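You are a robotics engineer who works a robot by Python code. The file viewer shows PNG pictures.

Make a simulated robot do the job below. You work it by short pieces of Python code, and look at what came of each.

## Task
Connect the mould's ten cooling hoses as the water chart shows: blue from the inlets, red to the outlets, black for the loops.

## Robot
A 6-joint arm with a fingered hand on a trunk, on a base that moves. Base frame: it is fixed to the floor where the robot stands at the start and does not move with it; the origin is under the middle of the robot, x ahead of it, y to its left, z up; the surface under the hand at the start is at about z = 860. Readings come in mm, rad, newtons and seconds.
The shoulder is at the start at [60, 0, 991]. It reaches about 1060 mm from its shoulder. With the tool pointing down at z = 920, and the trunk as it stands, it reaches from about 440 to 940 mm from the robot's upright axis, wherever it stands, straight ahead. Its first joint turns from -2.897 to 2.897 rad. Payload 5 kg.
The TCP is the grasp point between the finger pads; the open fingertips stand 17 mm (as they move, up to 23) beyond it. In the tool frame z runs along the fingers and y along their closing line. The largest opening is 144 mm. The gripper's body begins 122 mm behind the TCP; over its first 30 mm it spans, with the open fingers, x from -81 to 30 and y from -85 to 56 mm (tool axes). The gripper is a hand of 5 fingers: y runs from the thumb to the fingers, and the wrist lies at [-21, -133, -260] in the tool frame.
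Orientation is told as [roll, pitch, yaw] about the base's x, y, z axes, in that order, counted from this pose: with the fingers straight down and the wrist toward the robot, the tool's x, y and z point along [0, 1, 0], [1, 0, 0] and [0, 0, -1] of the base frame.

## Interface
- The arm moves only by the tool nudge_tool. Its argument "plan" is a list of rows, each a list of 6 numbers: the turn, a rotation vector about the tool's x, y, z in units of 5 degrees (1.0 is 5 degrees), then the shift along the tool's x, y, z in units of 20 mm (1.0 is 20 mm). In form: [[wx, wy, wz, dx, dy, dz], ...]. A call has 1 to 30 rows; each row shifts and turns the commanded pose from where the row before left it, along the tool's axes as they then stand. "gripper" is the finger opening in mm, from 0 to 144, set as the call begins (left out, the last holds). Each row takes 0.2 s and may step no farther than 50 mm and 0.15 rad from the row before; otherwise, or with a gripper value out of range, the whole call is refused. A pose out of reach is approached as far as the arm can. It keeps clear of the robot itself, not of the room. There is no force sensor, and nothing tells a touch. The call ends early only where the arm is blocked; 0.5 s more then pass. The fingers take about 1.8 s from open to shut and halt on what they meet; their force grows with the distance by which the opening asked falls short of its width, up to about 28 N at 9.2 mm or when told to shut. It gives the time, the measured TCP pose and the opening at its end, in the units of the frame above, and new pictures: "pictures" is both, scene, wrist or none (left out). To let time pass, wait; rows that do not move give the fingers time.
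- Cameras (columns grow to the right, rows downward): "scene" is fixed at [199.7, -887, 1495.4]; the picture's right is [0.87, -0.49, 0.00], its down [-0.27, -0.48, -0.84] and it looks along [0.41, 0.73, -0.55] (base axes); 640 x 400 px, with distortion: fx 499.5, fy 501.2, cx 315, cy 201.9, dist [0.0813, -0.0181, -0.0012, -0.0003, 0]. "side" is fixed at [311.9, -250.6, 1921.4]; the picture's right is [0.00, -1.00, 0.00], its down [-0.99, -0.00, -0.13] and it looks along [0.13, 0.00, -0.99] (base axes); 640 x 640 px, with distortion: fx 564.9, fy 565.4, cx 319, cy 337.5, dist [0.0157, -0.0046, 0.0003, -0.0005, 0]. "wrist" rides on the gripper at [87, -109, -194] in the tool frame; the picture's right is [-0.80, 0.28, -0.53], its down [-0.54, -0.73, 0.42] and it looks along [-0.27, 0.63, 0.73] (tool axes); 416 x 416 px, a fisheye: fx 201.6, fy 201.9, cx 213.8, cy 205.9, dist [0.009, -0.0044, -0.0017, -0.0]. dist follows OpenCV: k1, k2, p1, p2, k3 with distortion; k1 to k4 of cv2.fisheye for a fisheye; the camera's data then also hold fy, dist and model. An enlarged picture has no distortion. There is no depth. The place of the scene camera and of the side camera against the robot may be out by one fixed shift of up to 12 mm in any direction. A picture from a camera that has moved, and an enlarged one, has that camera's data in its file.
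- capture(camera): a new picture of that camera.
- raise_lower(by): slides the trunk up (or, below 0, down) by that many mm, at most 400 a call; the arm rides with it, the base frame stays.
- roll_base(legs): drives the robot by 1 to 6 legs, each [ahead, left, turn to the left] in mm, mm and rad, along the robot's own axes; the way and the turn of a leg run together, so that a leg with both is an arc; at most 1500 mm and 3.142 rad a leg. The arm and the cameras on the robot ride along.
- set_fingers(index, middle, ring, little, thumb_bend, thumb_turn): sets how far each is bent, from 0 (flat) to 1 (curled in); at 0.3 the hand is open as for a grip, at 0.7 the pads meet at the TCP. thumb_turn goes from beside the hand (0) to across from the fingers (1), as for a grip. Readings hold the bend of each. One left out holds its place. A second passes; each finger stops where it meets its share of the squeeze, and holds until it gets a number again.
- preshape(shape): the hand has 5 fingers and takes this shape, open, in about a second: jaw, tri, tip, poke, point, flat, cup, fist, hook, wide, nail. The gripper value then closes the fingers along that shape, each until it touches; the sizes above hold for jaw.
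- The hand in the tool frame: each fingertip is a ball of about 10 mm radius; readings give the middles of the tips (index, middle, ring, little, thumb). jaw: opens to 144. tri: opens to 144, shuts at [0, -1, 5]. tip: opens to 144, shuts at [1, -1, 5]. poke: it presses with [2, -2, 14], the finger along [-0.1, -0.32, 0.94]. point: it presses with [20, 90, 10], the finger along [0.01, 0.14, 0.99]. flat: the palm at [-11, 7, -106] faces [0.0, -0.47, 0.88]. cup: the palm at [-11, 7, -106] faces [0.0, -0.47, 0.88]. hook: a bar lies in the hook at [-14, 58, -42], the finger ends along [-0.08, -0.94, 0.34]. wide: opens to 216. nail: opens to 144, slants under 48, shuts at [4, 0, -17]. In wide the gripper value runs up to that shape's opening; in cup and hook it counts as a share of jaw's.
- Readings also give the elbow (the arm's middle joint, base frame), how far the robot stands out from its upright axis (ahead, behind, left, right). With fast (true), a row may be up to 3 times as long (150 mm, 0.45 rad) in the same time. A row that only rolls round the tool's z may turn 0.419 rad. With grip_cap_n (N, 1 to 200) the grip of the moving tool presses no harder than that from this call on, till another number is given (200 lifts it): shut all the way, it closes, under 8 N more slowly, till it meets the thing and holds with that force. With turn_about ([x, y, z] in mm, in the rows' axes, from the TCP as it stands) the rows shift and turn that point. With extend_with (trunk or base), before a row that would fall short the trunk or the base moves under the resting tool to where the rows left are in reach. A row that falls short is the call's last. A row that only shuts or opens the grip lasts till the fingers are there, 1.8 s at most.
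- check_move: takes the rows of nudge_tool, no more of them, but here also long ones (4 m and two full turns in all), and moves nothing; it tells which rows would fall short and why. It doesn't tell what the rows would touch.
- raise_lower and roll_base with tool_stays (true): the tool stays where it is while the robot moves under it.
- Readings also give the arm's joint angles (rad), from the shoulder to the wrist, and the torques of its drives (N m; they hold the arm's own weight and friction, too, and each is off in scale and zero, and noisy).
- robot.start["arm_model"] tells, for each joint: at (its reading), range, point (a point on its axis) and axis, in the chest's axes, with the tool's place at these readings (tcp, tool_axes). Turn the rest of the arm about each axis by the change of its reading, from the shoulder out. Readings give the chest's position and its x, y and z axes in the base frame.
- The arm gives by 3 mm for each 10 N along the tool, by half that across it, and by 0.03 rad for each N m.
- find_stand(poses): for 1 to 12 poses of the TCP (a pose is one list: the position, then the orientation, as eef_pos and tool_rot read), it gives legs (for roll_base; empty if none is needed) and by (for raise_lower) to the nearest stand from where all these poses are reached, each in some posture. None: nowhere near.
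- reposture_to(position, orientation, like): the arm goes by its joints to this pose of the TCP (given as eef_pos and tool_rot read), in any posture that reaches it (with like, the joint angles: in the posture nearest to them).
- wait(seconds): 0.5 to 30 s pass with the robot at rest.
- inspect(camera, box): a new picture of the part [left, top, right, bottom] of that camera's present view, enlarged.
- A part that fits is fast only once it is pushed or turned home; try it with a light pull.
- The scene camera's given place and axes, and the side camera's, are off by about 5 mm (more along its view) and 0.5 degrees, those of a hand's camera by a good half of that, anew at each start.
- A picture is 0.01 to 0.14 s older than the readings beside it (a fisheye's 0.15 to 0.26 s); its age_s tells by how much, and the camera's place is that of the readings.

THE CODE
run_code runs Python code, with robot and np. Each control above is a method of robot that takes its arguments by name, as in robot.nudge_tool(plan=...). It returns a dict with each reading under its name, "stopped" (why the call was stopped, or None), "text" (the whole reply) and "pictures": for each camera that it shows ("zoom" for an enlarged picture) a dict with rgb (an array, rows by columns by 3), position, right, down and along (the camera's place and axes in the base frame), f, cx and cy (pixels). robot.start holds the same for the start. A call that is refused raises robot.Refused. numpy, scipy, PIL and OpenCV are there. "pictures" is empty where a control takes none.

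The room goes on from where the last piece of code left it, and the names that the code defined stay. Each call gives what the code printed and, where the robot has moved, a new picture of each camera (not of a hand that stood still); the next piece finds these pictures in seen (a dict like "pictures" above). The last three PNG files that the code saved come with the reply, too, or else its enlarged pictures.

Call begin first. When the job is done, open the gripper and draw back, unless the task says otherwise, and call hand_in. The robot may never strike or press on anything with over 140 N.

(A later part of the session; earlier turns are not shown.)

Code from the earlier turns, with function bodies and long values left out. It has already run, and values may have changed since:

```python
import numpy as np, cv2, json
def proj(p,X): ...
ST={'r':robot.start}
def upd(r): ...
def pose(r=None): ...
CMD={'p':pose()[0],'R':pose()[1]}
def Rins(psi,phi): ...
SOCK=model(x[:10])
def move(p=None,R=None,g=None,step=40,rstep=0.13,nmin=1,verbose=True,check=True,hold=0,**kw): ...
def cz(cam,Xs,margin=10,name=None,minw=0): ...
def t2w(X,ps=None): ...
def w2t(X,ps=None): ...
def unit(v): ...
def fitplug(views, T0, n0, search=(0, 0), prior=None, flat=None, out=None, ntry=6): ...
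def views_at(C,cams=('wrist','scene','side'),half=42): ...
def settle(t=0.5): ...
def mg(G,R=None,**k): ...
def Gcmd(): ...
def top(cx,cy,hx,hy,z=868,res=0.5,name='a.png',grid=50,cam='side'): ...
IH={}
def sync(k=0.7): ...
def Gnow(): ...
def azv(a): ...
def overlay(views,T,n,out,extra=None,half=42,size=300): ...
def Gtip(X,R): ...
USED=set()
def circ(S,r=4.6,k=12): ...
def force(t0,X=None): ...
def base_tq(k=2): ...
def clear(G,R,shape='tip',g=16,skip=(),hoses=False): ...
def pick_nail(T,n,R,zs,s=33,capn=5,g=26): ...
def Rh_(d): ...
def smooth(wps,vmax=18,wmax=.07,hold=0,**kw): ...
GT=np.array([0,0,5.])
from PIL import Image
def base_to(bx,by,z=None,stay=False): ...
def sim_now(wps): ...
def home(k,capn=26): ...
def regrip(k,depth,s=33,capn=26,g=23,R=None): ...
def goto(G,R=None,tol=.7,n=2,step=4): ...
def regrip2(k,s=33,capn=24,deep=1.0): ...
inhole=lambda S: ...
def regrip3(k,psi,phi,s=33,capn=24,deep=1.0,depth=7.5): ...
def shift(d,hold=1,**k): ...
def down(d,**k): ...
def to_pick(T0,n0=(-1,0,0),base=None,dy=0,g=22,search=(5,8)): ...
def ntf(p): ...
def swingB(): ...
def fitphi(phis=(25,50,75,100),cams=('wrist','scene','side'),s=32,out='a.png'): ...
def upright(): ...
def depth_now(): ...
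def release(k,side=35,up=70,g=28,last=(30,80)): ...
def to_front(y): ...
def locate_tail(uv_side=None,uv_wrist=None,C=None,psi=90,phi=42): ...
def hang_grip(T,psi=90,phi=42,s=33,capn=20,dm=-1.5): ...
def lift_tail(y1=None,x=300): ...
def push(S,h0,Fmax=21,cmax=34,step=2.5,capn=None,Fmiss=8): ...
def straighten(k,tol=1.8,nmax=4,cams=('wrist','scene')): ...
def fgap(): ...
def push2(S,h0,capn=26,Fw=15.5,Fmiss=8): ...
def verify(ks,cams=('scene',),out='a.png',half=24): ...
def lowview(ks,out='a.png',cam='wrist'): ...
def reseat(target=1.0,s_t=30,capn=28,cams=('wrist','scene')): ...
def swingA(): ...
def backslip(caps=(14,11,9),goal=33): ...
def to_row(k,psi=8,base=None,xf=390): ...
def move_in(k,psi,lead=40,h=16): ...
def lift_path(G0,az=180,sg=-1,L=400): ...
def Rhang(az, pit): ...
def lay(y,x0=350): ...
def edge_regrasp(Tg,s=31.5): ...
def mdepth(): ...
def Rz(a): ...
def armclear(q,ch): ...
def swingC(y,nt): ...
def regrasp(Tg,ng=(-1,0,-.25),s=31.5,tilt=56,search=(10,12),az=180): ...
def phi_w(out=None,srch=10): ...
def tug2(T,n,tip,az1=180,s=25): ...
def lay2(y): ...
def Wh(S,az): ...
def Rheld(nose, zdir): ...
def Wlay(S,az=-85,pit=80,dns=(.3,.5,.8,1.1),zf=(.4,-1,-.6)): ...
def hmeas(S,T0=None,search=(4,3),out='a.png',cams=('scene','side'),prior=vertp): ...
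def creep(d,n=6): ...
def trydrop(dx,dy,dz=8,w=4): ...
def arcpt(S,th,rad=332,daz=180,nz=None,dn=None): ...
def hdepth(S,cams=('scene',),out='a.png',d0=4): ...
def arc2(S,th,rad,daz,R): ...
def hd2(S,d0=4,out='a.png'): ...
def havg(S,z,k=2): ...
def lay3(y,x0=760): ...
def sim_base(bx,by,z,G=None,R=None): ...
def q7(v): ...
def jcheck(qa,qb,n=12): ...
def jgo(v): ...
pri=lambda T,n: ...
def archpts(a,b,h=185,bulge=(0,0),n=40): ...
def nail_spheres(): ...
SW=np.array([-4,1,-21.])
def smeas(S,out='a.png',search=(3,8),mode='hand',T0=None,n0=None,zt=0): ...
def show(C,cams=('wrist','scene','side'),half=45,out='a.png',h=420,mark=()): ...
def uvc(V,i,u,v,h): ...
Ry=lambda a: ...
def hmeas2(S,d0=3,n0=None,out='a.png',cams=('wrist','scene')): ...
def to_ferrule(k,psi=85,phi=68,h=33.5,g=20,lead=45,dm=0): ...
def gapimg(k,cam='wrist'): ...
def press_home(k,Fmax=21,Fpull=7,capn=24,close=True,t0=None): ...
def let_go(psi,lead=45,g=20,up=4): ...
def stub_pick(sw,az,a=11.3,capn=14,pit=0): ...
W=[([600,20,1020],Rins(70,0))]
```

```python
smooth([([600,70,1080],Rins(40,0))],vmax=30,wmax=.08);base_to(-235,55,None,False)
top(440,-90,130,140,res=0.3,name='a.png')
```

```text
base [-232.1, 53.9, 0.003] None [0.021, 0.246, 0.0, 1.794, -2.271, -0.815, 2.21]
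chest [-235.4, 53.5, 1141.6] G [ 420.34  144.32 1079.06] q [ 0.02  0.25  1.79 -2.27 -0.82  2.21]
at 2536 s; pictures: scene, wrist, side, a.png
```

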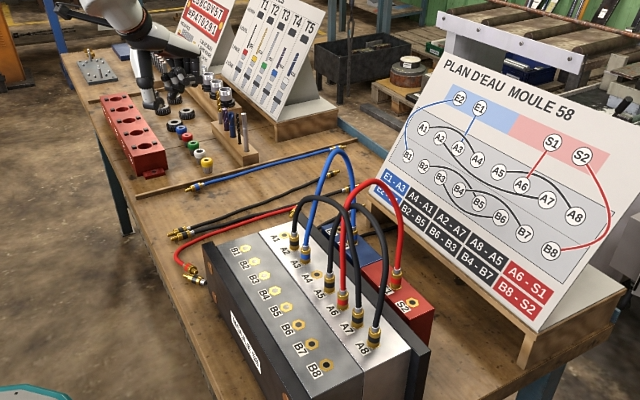

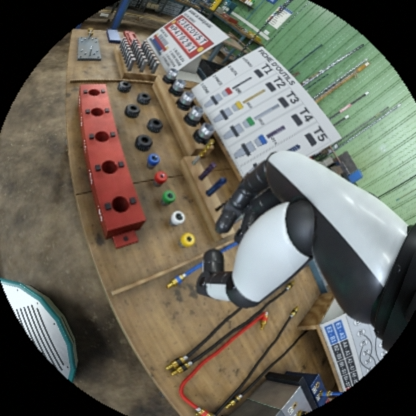

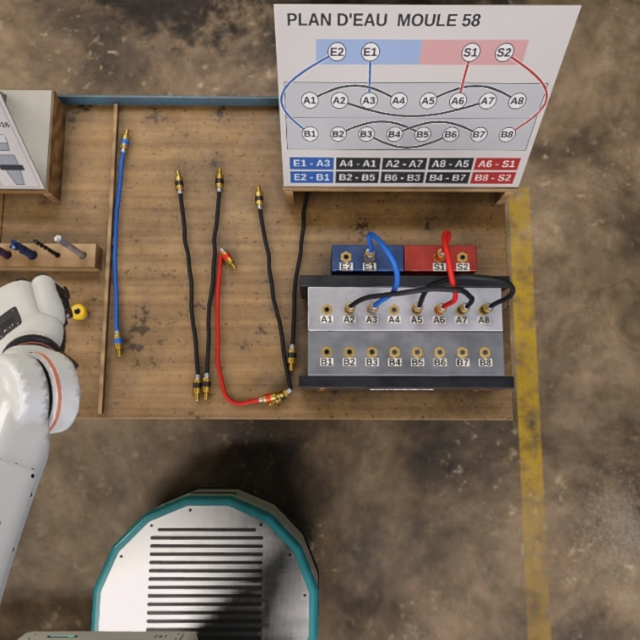

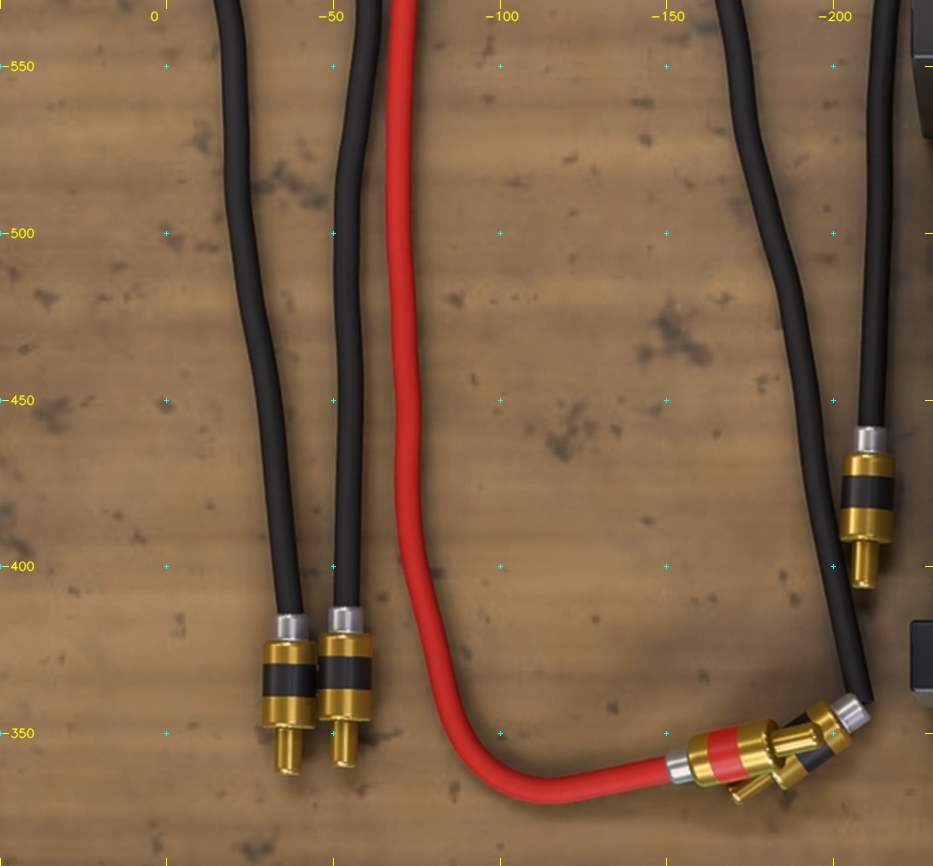

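```python
def shape(nm,g=None):
    upd(robot.preshape(shape=nm));GT[:]={'poke':[2,-2,14],'nail':[4,0,-17],'tip':[0,0,5]}[nm];settle();CMD['p'],CMD['R']=pose()
    if g is not None: move(g=g,verbose=False,hold=3,grip_cap_n=200)
def sweep(P,D,psi=40,z=873.5,vmax=6):
    R=Rins(psi,0);W=[([P[0],P[1],950],R),([P[0],P[1],882],R)];assert sim_now(W+[([P[0]+D[0],P[1]+D[1],863],R)]);smooth(W,vmax=25,wmax=.08);settle();sync()
    t0=base_tq();mg(Gcmd()+(np.array([P[0],P[1],z])-t2w(ST['r']['fingertips'][0])),verbose=False,step=4,hold=1);print(t2w(ST['r']['fingertips'][0]),np.round(force(t0,Gnow()),1))
    smooth([(Gcmd()+[D[0],D[1],0],None)],vmax=vmax);print(np.round(force(t0,Gnow()),1));mg(Gcmd()+np.r_[-5*unit([D[0],D[1],0])[:2],70],verbose=False,step=15)
shape('poke');sweep((432,-44),(0,68),psi=50)
smooth([([400,130,1060],None)],vmax=30);shape('nail',22)
top(540,0,240,120,res=0.5,name='a.png')
```

```text
sim margin 0.71 s6 0.85 [ 0.26  0.64  1.72 -1.96 -0.85  1.5 ]
[430.88 -41.08 872.7 ] [-0.2 -1.1  1.3]
[0.9 0.4 1. ]
at 2557 s; pictures: scene, wrist, side, a.png
```

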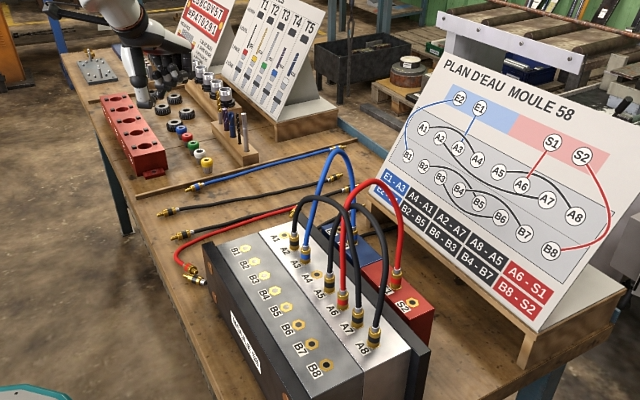

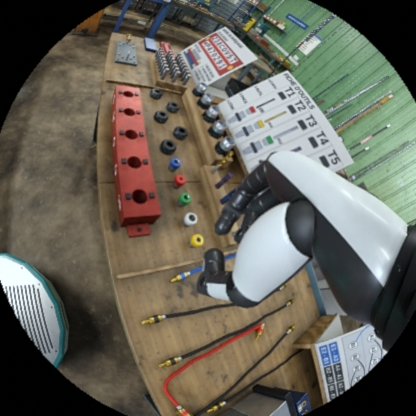

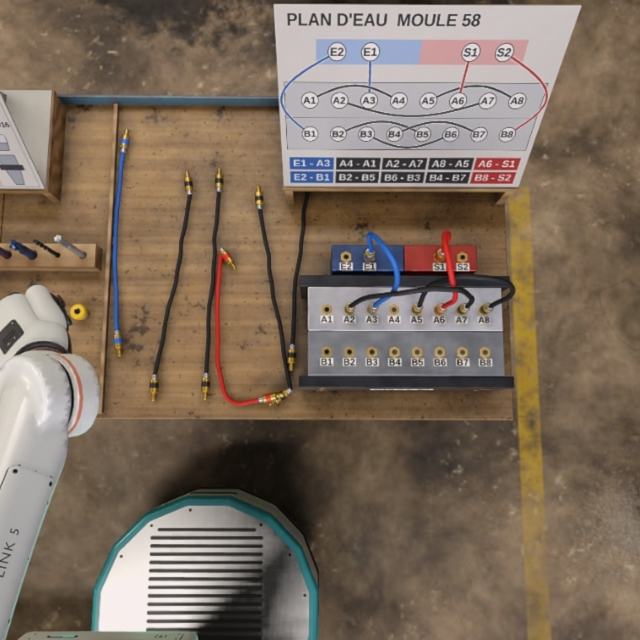

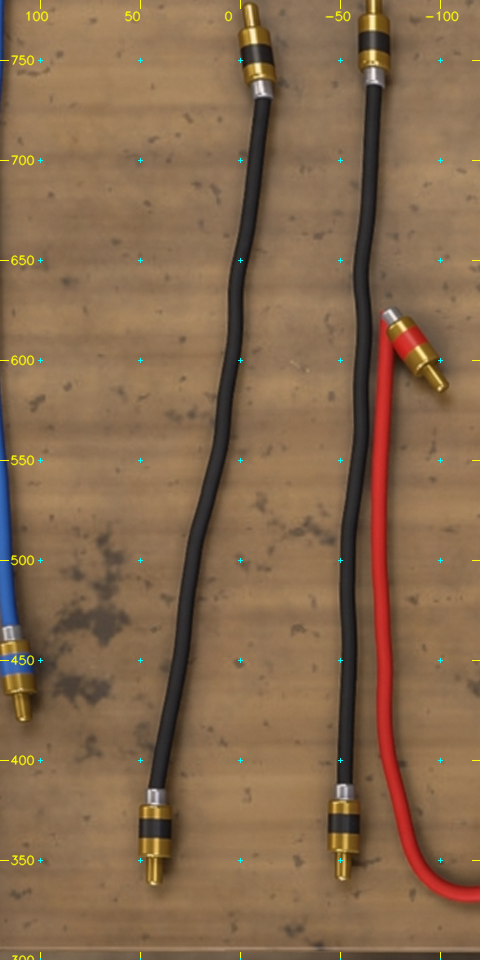

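```python
smooth([([420,60,1060],Rins(60,0))],vmax=30);base_to(-50,-20,None,False)
V=stub_pick((731.5,-11.5),-6,pit=4)
```

```text
base [-56.2, -23.2, -0.005] None [0.213, 0.412, 0.0, 1.616, -2.07, -1.211, 1.841]
chest [-54.8, -21.3, 1142.7] G [ 601.71  -17.3  1061.  ] q [ 0.21  0.41  1.62 -2.07 -1.21  1.84]
sim margin 0.56 s6 1.29 [ 0.16  1.12  0.91 -2.03 -1.41  1.58]
[{'table': 84, 'chart': 100, 'rack': 114}, {'table': 14, 'chart': 61, 'rack': 105}]
down 7 [721.25 -10.27 871.31] [-2.21  1.    9.02]
closed w 2.8 lifted w 1.9
gap 21.27463278178968
gap 22.08279873566754
at 2578 s; pictures: scene, wrist, side, b.png
```

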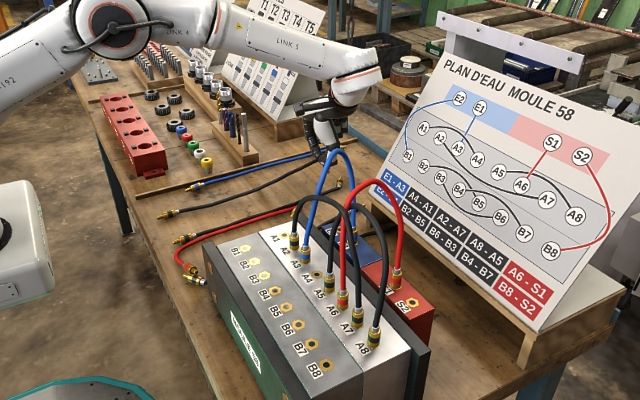

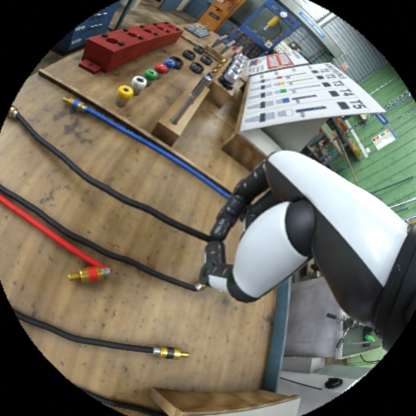

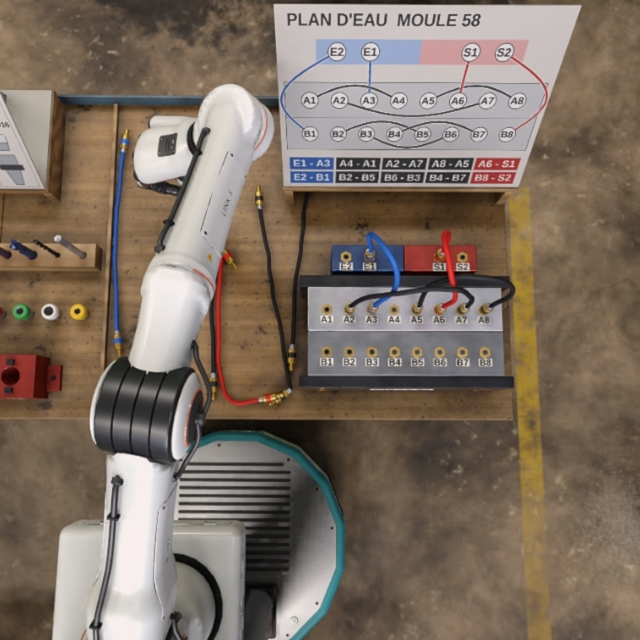

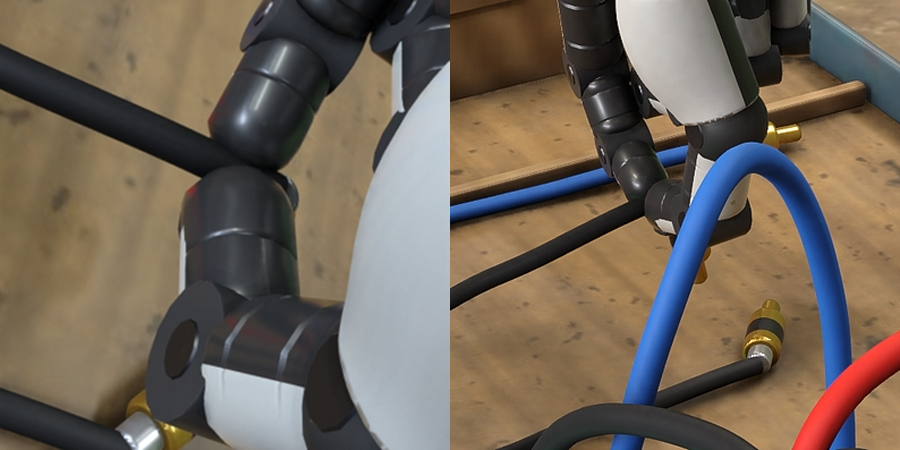

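```python
S=SOCK['A1'];Rf=Rins(30,-10);IH['n']=ntf(-22);IH['T']=SW+48*IH['n']
W=[([670,-10,1000],Rins(82,0)),([580,-130,1070],Rins(52,-3)),(Gtip(S+[0,35,25],Rf),Rf)];assert sim_now(W+[(Gtip(S+[0,0,-15],Rf),Rf)]);print([clear(*w,'tip',16) for w in W])
smooth(W,vmax=10,wmax=.04);settle(2);sync();T,n=smeas(S,search=(4,14))
```

```text
sim margin 0.70 s6 1.22 [ 0.74  0.41  1.8  -2.01 -1.22  1.81]
[{'table': 106, 'rack': 121, 'chart': 132}, {'mould': 101, 'chart': 138, 'manifold': 144}, {'mould': 34, 'A2': 67, 'A3': 87}]
tip-S [ 2.3 28.9 23.9] top leans [-0.18  0.28] [0.19] swivel tool [ -3.8   0.8 -20.1] phi -29.4 gap 22.0
at 2589 s; pictures: scene, wrist, side, a.png
```

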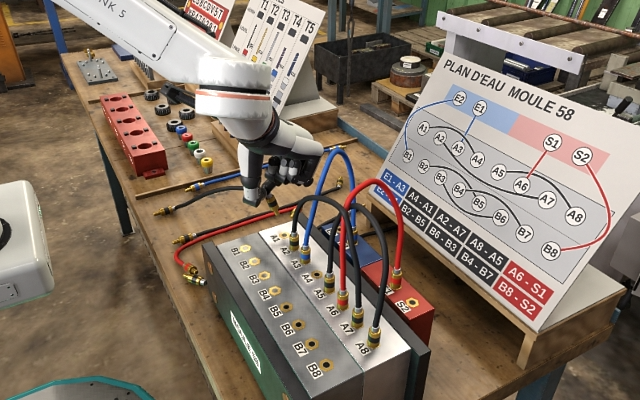

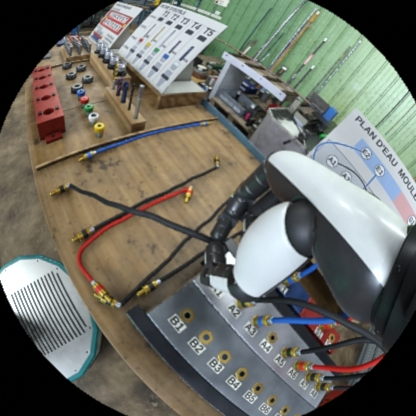

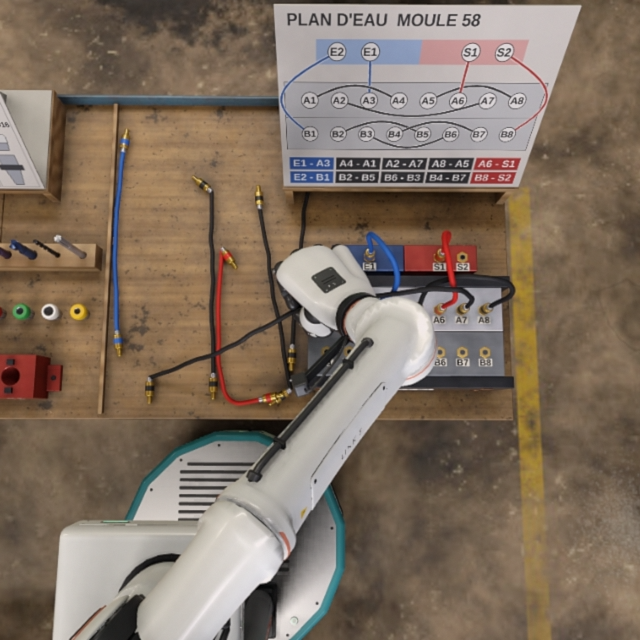

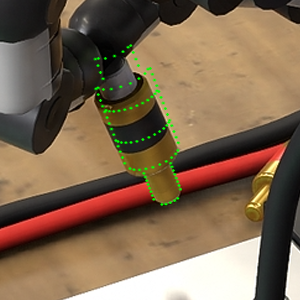

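```python
def sfit(S,phis=(-15,-30,-45),out='a.png',w=0.015):
    pm,Rm=pose();best=None;V=views_at(t2w(SW+24*ntf(-28)),('scene',),half=42);c=t2w(np.array([4.5,-.5,-15.]))
    pri=lambda T,n:0.05*((T-48*n-c)@Rm[:,1]-1.5)**2+w*(np.linalg.norm(T-48*n-c)-9.5)**2
    for ph in phis:
        for sw in (SW,np.array([-5,1,-14.])):
            n0=Rm@ntf(ph);T,n,sc=fitplug(V,t2w(sw)+48*n0,n0,search=(4,10),ntry=3,prior=pri)
            if best is None or sc[0]>best[2][0]: best=(T,n,sc)
    T,n,sc=best;overlay(V,T,n,out,circ(S));IH['n']=n@Rm;IH['T']=w2t(T);IH['sc']=sc
    print('tip-S',np.round(T-S,1),'top leans',np.round(-n[:2],3),sc,'swivel tool',np.round(w2t(T-48*n),1),'phi %.1f'%np.degrees(np.arctan2((n@Rm)[0],(n@Rm)[2])),'gap %.1f'%fgap());return T,n
T,n=sfit(S)
```

```text
tip-S [ 6.6 38.5 17.5] top leans [-0.28  0.11] [0.58] swivel tool [ -3.5   0.9 -14.1] phi -23.7 gap 22.0
at 2589 s; pictures: a.png
```

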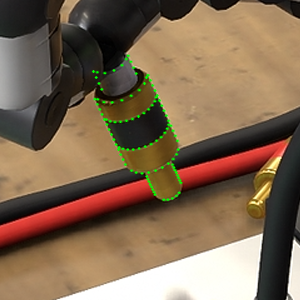

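```python
SW=w2t(T-48*n)
smooth([(Gcmd()+(S+[0,0,5]-T),None)],vmax=5,wmax=.03);settle(1);T,n=smeas(S,search=(3,8));
creep(S+[0,0,2.5]-T,n=4);settle(1);T,n=smeas(S,search=(2,6),out='b.png')
```

```text
tip-S [ 0.1 -0.7  5. ] top leans [-0.29  0.12] [0.61] swivel tool [ -4.1   1.1 -14.5] phi -24.3 gap 22.0
tip-S [0.  1.4 1.9] top leans [-0.28  0.12] [0.63] swivel tool [ -3.9   1.  -14.1] phi -24.3 gap 22.0
at 2595 s; pictures: scene, wrist, side, a.png, b.png
```

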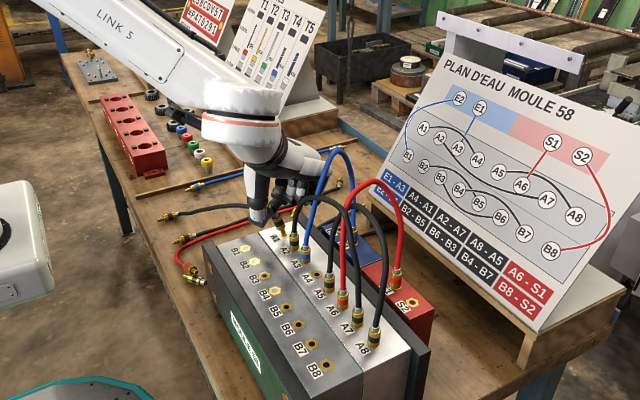

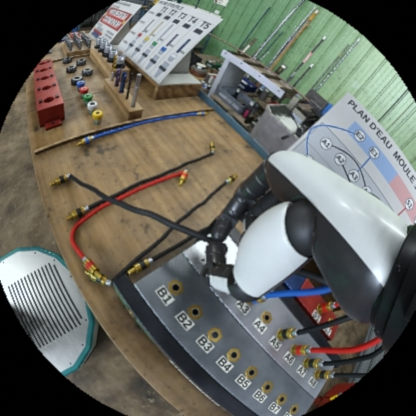

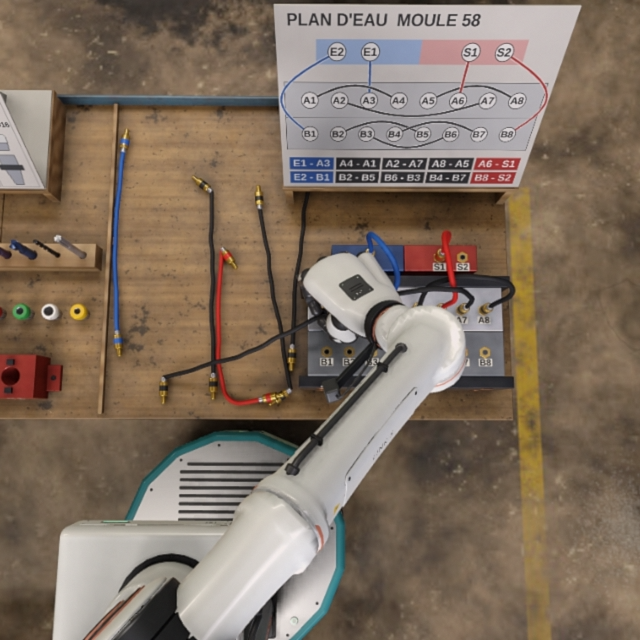

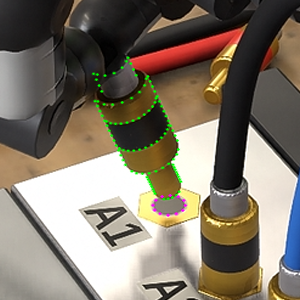

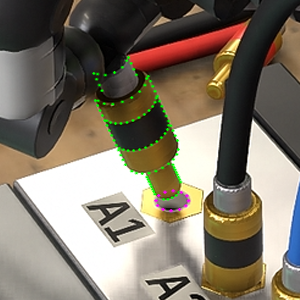

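```python
t0=base_tq();creep([0.2,-1.3,-0.5],n=3);creep([0,0,-5],n=4);settle(.5);print(np.round(force(t0),1))
T,n=smeas(S,mode='hole');V=show(S+[0,0,22],cams=('scene',),half=30,h=600,out='b.png',mark=[S])
```

```text
[ 0.1 -0.1  0.6]
tip-S [ 0.2 -0.  -2. ] top leans [-0.29  0.06] [0.59] swivel tool [ -5.   -1.1 -15.3] phi -21.8 gap 22.0
at 2598 s; pictures: scene, wrist, side, a.png, b.png
```

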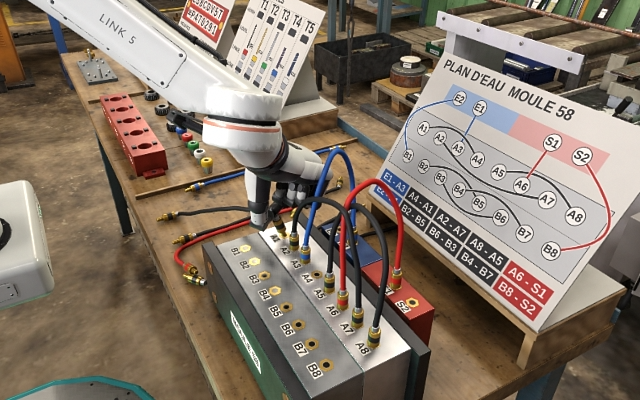

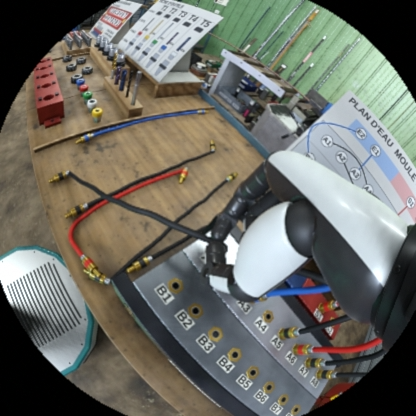

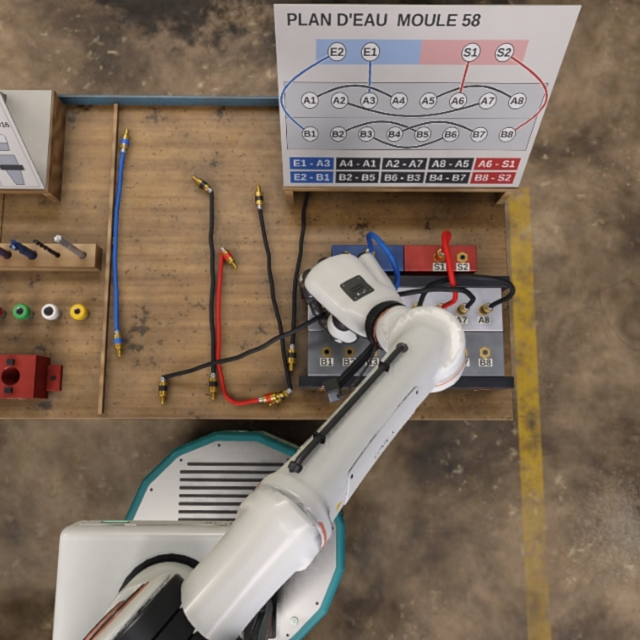

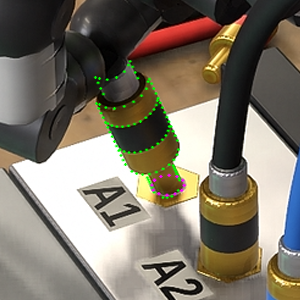

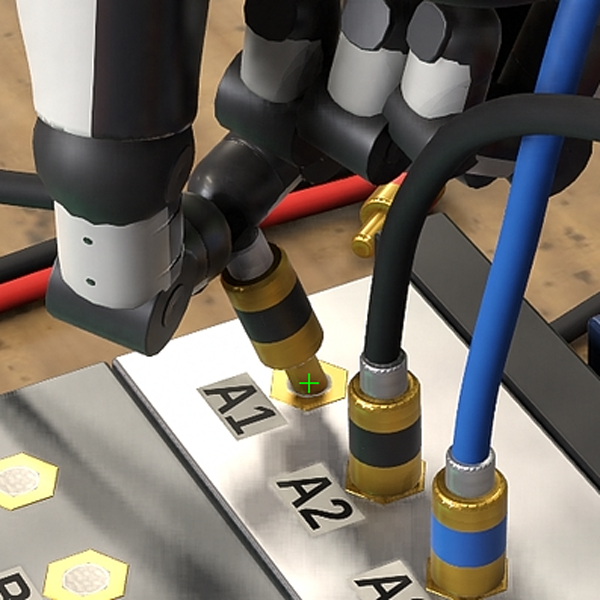

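```python
def lever(S,t0,meas,T,n,nmax=9):
    F=force(t0)
    for i in range(nmax):
        l=n[:2]*46;L=np.linalg.norm(l);d=S[2]-T[2]
        if L<2.2 and d>7: break
        l=l*min(1,5/max(L,1e-3)) if L>3.5 else l*.6
        dz=-2.5 if F[2]<2.5 else -1.2 if F[2]<5 else (-1.8 if L<3.5 else 0)
        creep([l[0],l[1],dz],n=4);settle(.5);F=force(t0);print('F',np.round(F,1),'G',np.round(Gnow()-S,1),end=' ');T,n=meas()
        if fgap()<18.5 or IH['sc'][0]<.25 or F[2]>12: print('CHECK');break
    return T,n
creep([0,0,-2],n=2)
T,n=lever(S,t0,lambda:smeas(S,mode='hole',search=(3,8),T0=S+[0,0,-4]),T,n)
V=show(S+[0,0,22],cams=('scene',),half=30,h=600,out='b.png',mark=[S])
```

```text
F [-1.   0.5  3. ] G [-16.1   9.7  44.9] tip-S [-0.  0. -2.] top leans [-0.23  0.01] [0.62] swivel tool [ -4.9  -2.3 -18.1] phi -17.2 gap 19.9
F [-1.6  1.8  4.3] G [-11.4   9.6  44. ] tip-S [ 0.   0.  -2.5] top leans [-0.14 -0.02] [0.59] swivel tool [ -5.9  -3.5 -19.5] phi -12.8 gap 19.9
F [-2.9  1.9  4.8] G [-6.6 10.2 42.3] tip-S [ 0.1  0.  -5.7] top leans [-0.02 -0.01] [0.58] swivel tool [ -6.4  -2.5 -18.6] phi -10.6 gap 19.9
F [-3.9  1.7  6.9] G [-5.1 11.3 41.8] tip-S [ 0.   0.  -5.7] top leans [-0.01 -0.01] [0.57] swivel tool [ -6.8  -3.7 -19.2] phi -10.1 gap 19.9
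F [-4.2  1.6  8.1] G [-5.  11.7 41.4] tip-S [ 0.   0.  -5.7] top leans [-0.01 -0.  ] [0.56] swivel tool [ -6.8  -4.  -19.6] phi -10.4 gap 19.9
F [-5.   3.1 10.8] G [-5.6 11.8 41.2] tip-S [-0.   0.  -5.8] top leans [-0.   -0.01] [0.55] swivel tool [ -7.4  -3.8 -19.8] phi -9.7 gap 18.9
F [-4.4  3.2 11.9] G [-6.3 12.  40.8] tip-S [ 0.  -0.  -6.1] top leans [-0.01  0.  ] [0.54] swivel tool [ -7.3  -3.3 -19.9] phi -10.4 gap 18.9
F [-5.4  3.4 14. ] G [-5.2 12.  41.2] tip-S [ 0.1  0.1 -5.8] top leans [-0.01 -0.02] [0.52] swivel tool [ -7.3  -4.5 -20.9] phi -9.1 gap 17.8
CHECK
at 2611 s; pictures: scene, wrist, side, a.png, b.png
```

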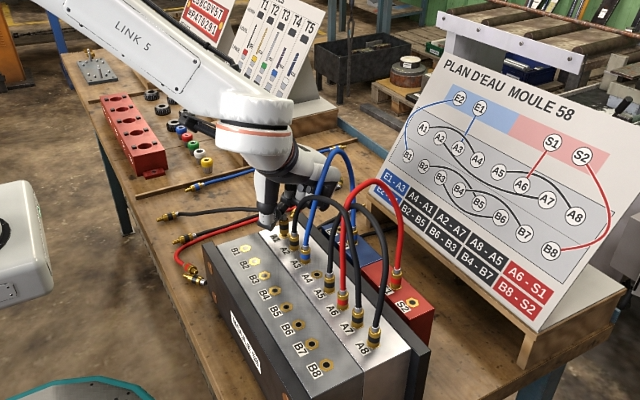

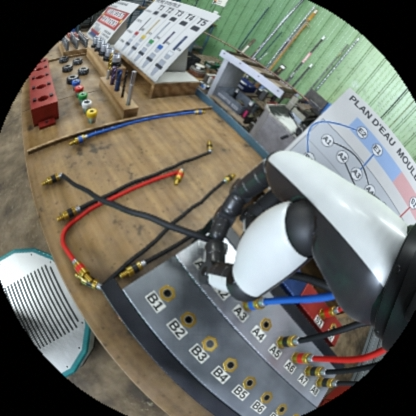

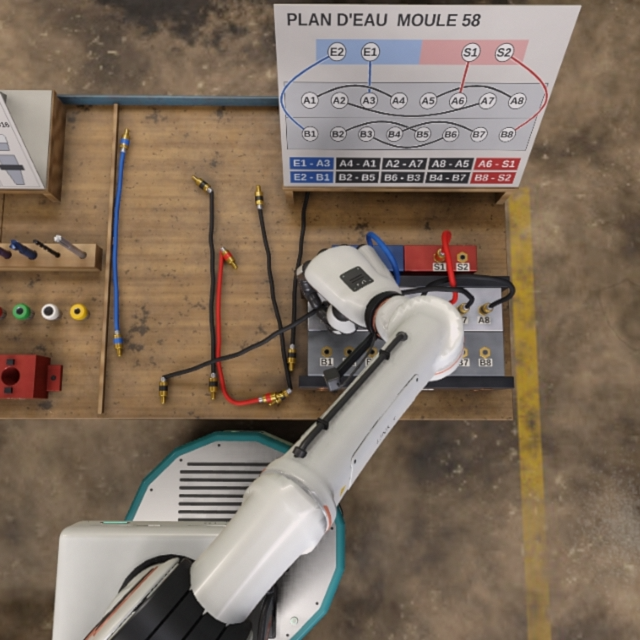

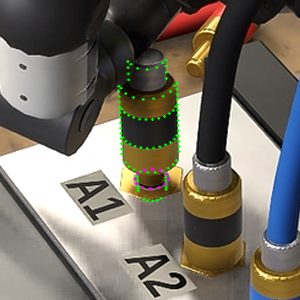

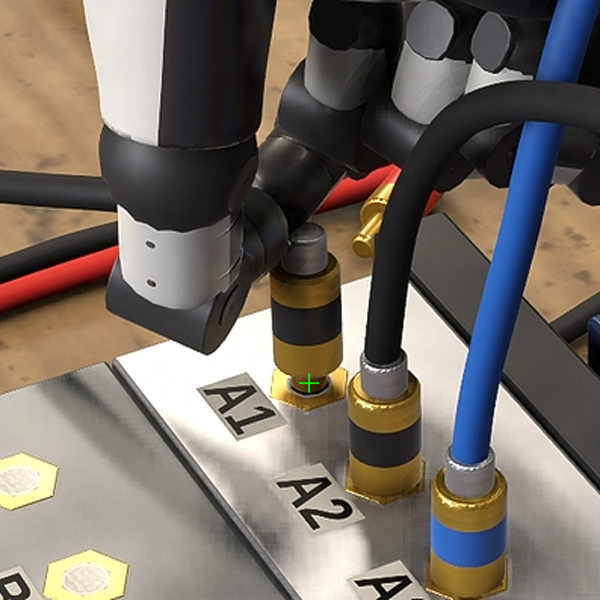

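```python
ms=lambda d=8:smeas(S,mode='hole',search=(3,6),T0=S+[0,0,-d],n0=[0,0,-1])
for d in ([-2,-1.5,1],[-1.5,-1.5,0]):
    creep(d,n=4);settle(.5);F=force(t0);print('F',np.round(F,1),'G',np.round(Gnow()-S,1),end=' ');T,n=ms()
```

```text
F [-1.9  2.2  8.1] G [-7.4 10.  37.9] tip-S [-0.1 -0.1 -8.4] top leans [0.01 0.01] [0.5] swivel tool [ -5.1  -0.9 -20. ] phi -10.7 gap 19.0
F [-1.2  2.8  7.9] G [-8.7 10.  37.5] tip-S [ 0.2  0.1 -8.7] top leans [-0.03 -0.01] [0.5] swivel tool [ -5.9  -1.6 -20.2] phi -10.5 gap 19.0
at 2615 s; pictures: scene, wrist, side, a.png
```

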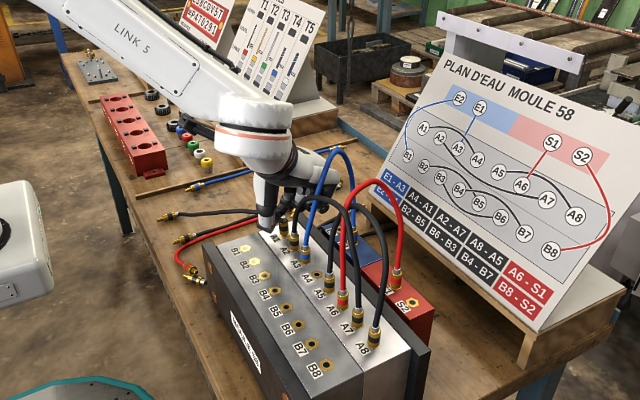

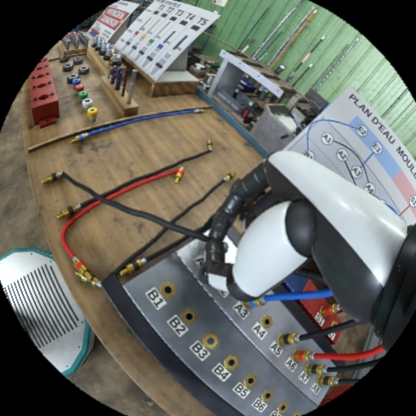

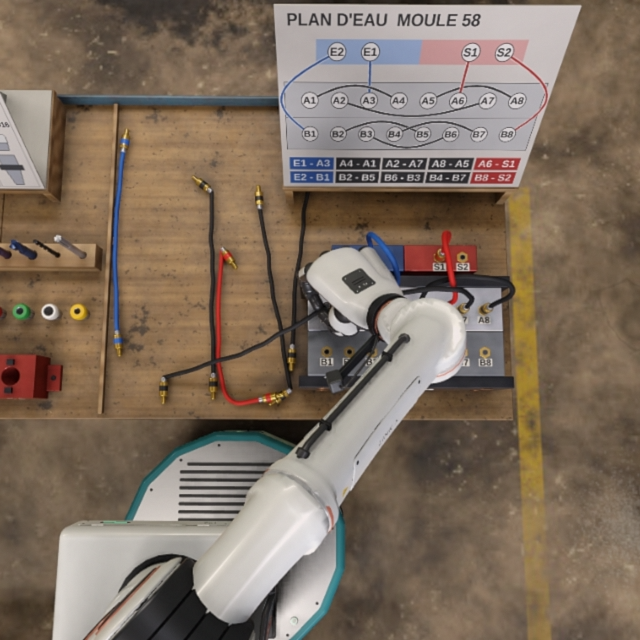

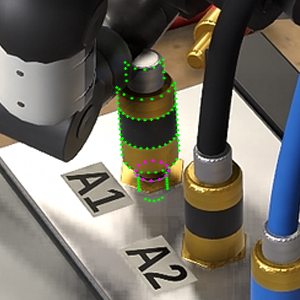

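```python
def drive(S,t0,meas,Fmax=21,nmax=16,gmin=16.5):
    F=force(t0);off=np.zeros(2);k=0;d=8
    for i in range(nmax):
        if F[2]<12.5 or d>13.2: o=off*.5;dz=-2.2
        else: o=1.4*np.array([np.cos(k*2.1+1.2),np.sin(k*2.1+1.2)]);k+=1;dz=-1.2 if F[2]<Fmax-2 else 0
        creep(np.r_[o-off,dz],n=3);off=o;settle(.5);F=force(t0);print('F',np.round(F,1),'G',np.round(Gnow()-S,1),end=' ');T,n=meas(min(14,d+2));d=S[2]-T[2]
        if (F[2]>Fmax-2 and d>13.2) or fgap()<gmin or F[2]>Fmax+5: break
    return T,n
creep([.6,0,0],n=2);T,n=drive(S,t0,ms)
V=show(S+[0,0,22],cams=('scene',),half=30,h=600,out='b.png',mark=[S])
```

```text
F [-1.8  2.8  9.9] G [-8.2  9.1 36.6] tip-S [ 0.1  0.1 -8.7] top leans [-0.02 -0.02] [0.49] swivel tool [ -5.   -1.5 -21. ] phi -10.0 gap 19.0
F [-1.6  2.9 11.5] G [-6.9  7.5 36.5] tip-S [ 0.1  0.4 -8.8] top leans [-0.02 -0.04] [0.49] swivel tool [ -4.4  -2.1 -21.7] phi -8.4 gap 19.2
F [-1.8  1.7 11. ] G [-8.3  9.1 35.4] tip-S [  0.1   0.1 -12.4] top leans [-0.01 -0.01] [0.47] swivel tool [ -5.7  -0.6 -20.2] phi -9.9 gap 19.1
F [-1.7  1.7 10.6] G [-7.9  9.5 32.7] tip-S [ -0.   -0.2 -14.3] top leans [-0.01  0.02] [0.49] swivel tool [ -4.8  -0.4 -20.7] phi -11.3 gap 19.1
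F [-1.4  3.3 15.2] G [-7.9  8.9 31.6] tip-S [ -0.4  -1.1 -15.9] top leans [0.03 0.08] [0.46] swivel tool [ -3.4   1.8 -19.8] phi -13.0 gap 19.1
F [-2.4  2.4 17.7] G [-7.6  9.  31.1] tip-S [ -0.4  -0.8 -15.6] top leans [0.03 0.06] [0.47] swivel tool [ -3.7   1.4 -20.7] phi -12.1 gap 19.1
F [-3.2  3.  20.2] G [-8.1 10.3 31.5] tip-S [ -0.6  -1.  -15.9] top leans [0.04 0.07] [0.46] swivel tool [ -4.4   1.4 -20.3] phi -12.3 gap 18.8
at 2625 s; pictures: scene, wrist, side, a.png, b.png
```

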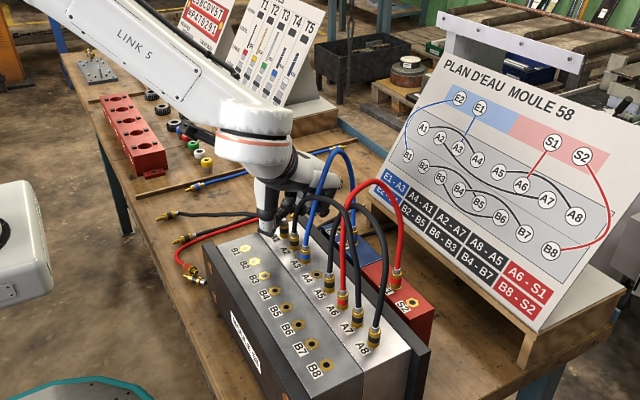

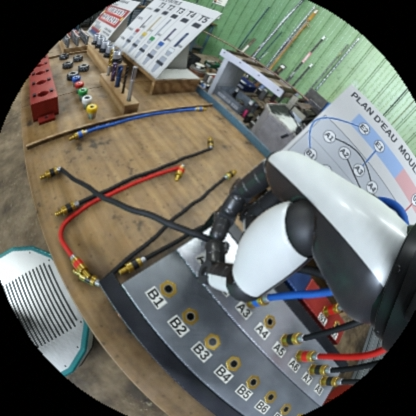

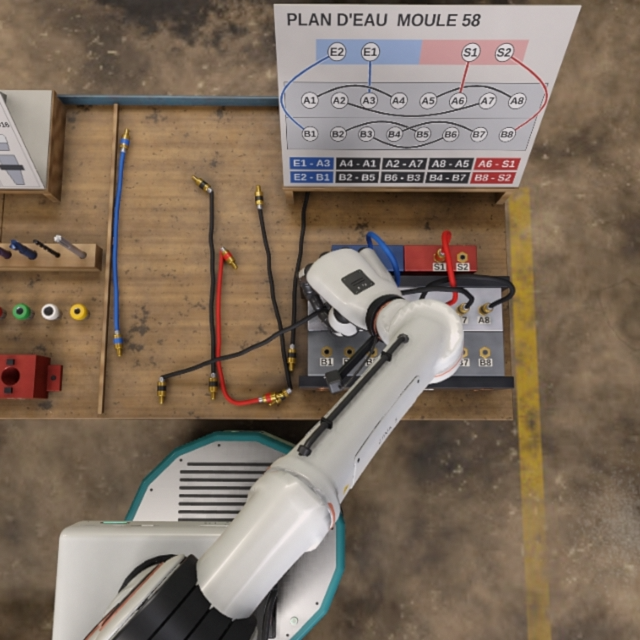

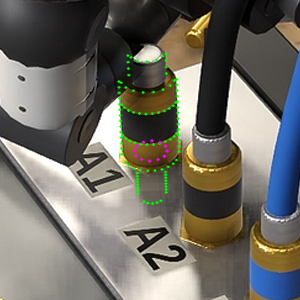

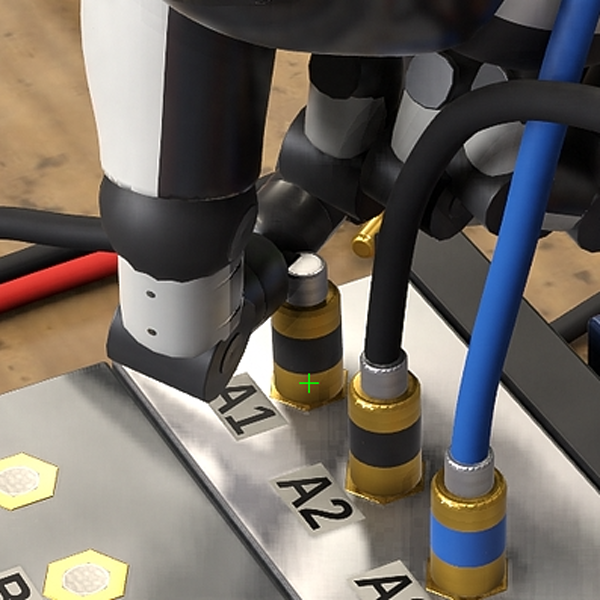

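```python
def stub_release(k,t0,psi=30):
    F=force(t0);creep([0,0,max(0,F[2]*.75)],n=4);move(g=30,verbose=False,hold=4,grip_cap_n=200);USED.add(k);settle();CMD['p'],CMD['R']=pose()
    G=Gcmd();W=[(G+[0,0,40],None),(G+[-10,12,110],Rins(psi,0))];assert sim_now(W);smooth(W,vmax=12,wmax=.05)
stub_release('A1',t0)
W=[([480,-120,1150],Rins(30,0))];assert sim_now(W);smooth(W,vmax=25);base_to(-200,220,1175,False)
pS=top(430,-130,110,190,res=0.4,name='a.png')
pC=cz('scene',[[380,30,865],[490,-272,1020],[330,20,860],[490,-272,960]],10);Image.fromarray(pC['rgb']).save('b.png');print(pC['rgb'].shape)
```

```text
sim margin 0.55 s6 1.23 [ 0.71  0.15  1.82 -2.09 -1.23  1.92]
sim margin 0.34 s6 1.10 [ 0.45 -0.06  1.98 -2.18 -1.1   2.13]
base [-197.8, 221.6, -0.004] None [0.45, -0.065, 0.0, 1.983, -2.187, -1.101, 2.142]
chest [-198.0, 221.0, 1172.3] G [ 337.98  124.85 1182.19] q [ 0.45 -0.07  1.98 -2.19 -1.1   2.14]
(397, 640, 3)
at 2638 s; pictures: scene, wrist, side, a.png, b.png
```

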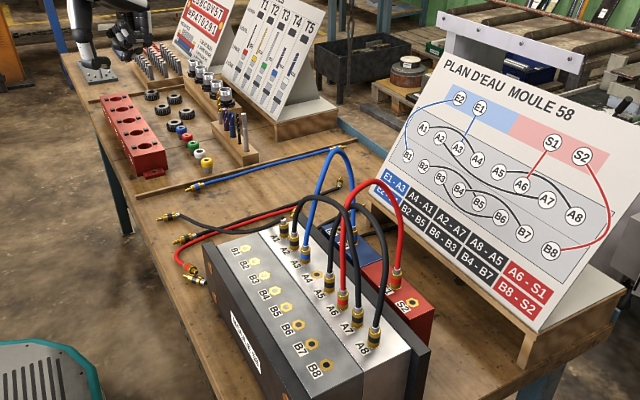

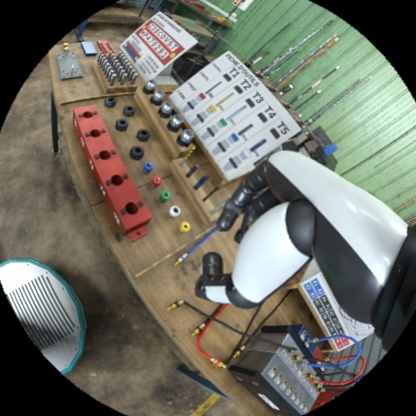

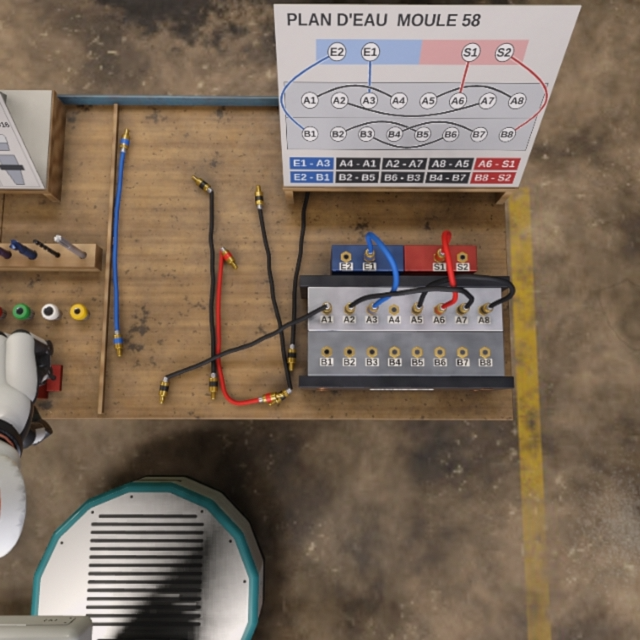

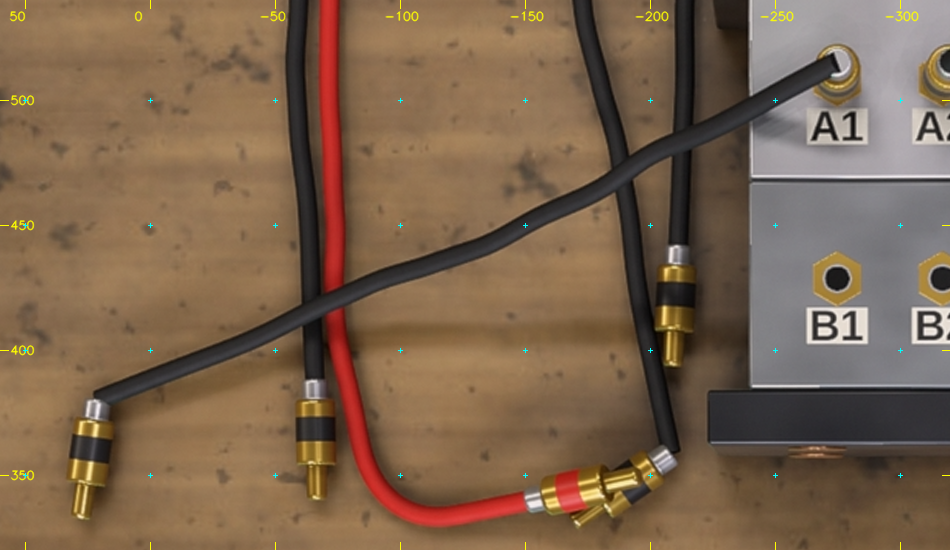

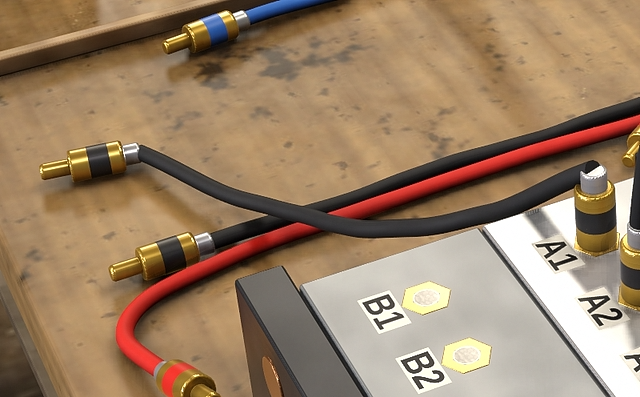

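```python
def hose3d(pS,topxy,pC,poly,zp=868):
    poly=np.array(poly,float);t=np.linspace(0,len(poly)-1,400);PL=np.c_[np.interp(t,range(len(poly)),poly[:,0]),np.interp(t,range(len(poly)),poly[:,1])]
    o=np.array(pS['position']);out=[]
    for xy in topxy:
        zs=np.arange(860,1150,.5);X=o+(np.r_[xy,zp]-o)[None]*((zs-o[2])/(zp-o[2]))[:,None];U=np.array([proj(pC,x_) for x_ in X])
        d=np.linalg.norm(U[:,None]-PL[None],axis=2).min(1);i=d.argmin();out.append(X[i]);print(np.round(X[i],1),round(d[i],1))
    return np.array(out)
HX=hose3d(pS,[(396.4,-20),(414,-60),(430,-96),(440.8,-132),(455.6,-164),(478.8,-204)],pC,[(140,152),(200,183),(240,200),(300,214),(350,228),(400,229),(460,220),(520,202),(590,170)])
```

```text
[396.1 -21.  872.5] 0.4
[412.9 -62.2 880. ] 0.2
[427.5 -99.5 891.5] 0.3
[ 436.4 -136.4  906.5] 0.3
[ 448.4 -168.6  923.5] 0.6
[ 466.4 -207.6  950. ] 0.2
at 2638 s; pictures: none, as the robot has not moved
```

```python
def mid_pinch(Gp,psi,capn=15):
    Rp=Rins(psi,0);W=[(np.r_[Gp[:2],max(1100,Gp[2]+120)],Rp),(Gp+[0,0,55],Rp)];assert sim_now(W+[(Gp,Rp)]);print(clear(Gp,Rp,'tip',30))
    smooth(W,vmax=30,wmax=.08,gripper=26,grip_cap_n=200);settle();sync();mg(Gp+[0,0,18],Rp,verbose=False,step=12)
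    goto(Gp+[0,0,3]+Rp[:,1]*.7,Rp);move(g=0,verbose=False,hold=3,grip_cap_n=capn);print('gap',fgap());return fgap()>19.5
def hose_pull(k,zmax,Fp=5.5):
    settle();t0=base_tq();log=[]
    for i in range(14):
        creep([0,0,3.5],n=2);upd(robot.nudge_tool(plan=[[0]*6]*2));F=force(t0,Gnow());log.append('%.0f/%.0f'%(F[2],Gnow()[2]))
        if F[2]<-Fp or Gnow()[2]>zmax: break
    print('pull',' '.join(log),'gap',fgap());return show(SOCK[k]+[0,0,20],cams=('scene',),half=30,h=500,out='b.png')
base_to(-200,50,1175,False);S=SOCK['A1']
ok=mid_pinch(HX[2],18);assert ok
Wl=[([435,-120,1030],Rins(25,0)),([445,-175,1145],Rins(40,5)),([445,-252,1190],Rins(62,8)),([470,-268,1196],None)];assert sim_now(Wl);smooth(Wl,vmax=12,wmax=.05)
V=hose_pull('A1',1235)
```

```text
base [-200.6, 44.4, 0.004] None [0.45, -0.065, 0.0, 1.983, -2.187, -1.101, 2.142]
chest [-200.3, 46.9, 1173.7] G [ 336.72  -46.33 1181.99] q [ 0.45 -0.07  1.98 -2.19 -1.1   2.14]
sim margin 0.48 s6 0.51 [ 0.44  0.58  1.94 -1.69 -0.51  1.32]
{'table': -3, 'mould': 58, 'A1': 93}
gap 22.246348014898985
sim margin 0.43 s6 0.63 [ 0.67  0.78  0.78 -1.86 -1.92  1.97]
pull -0/1198 -0/1203 -1/1205 -1/1208 -2/1212 -3/1215 -4/1216 -3/1222 -7/1222 gap 21.81215257602972
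at 2670 s; pictures: scene, wrist, side, b.png
```

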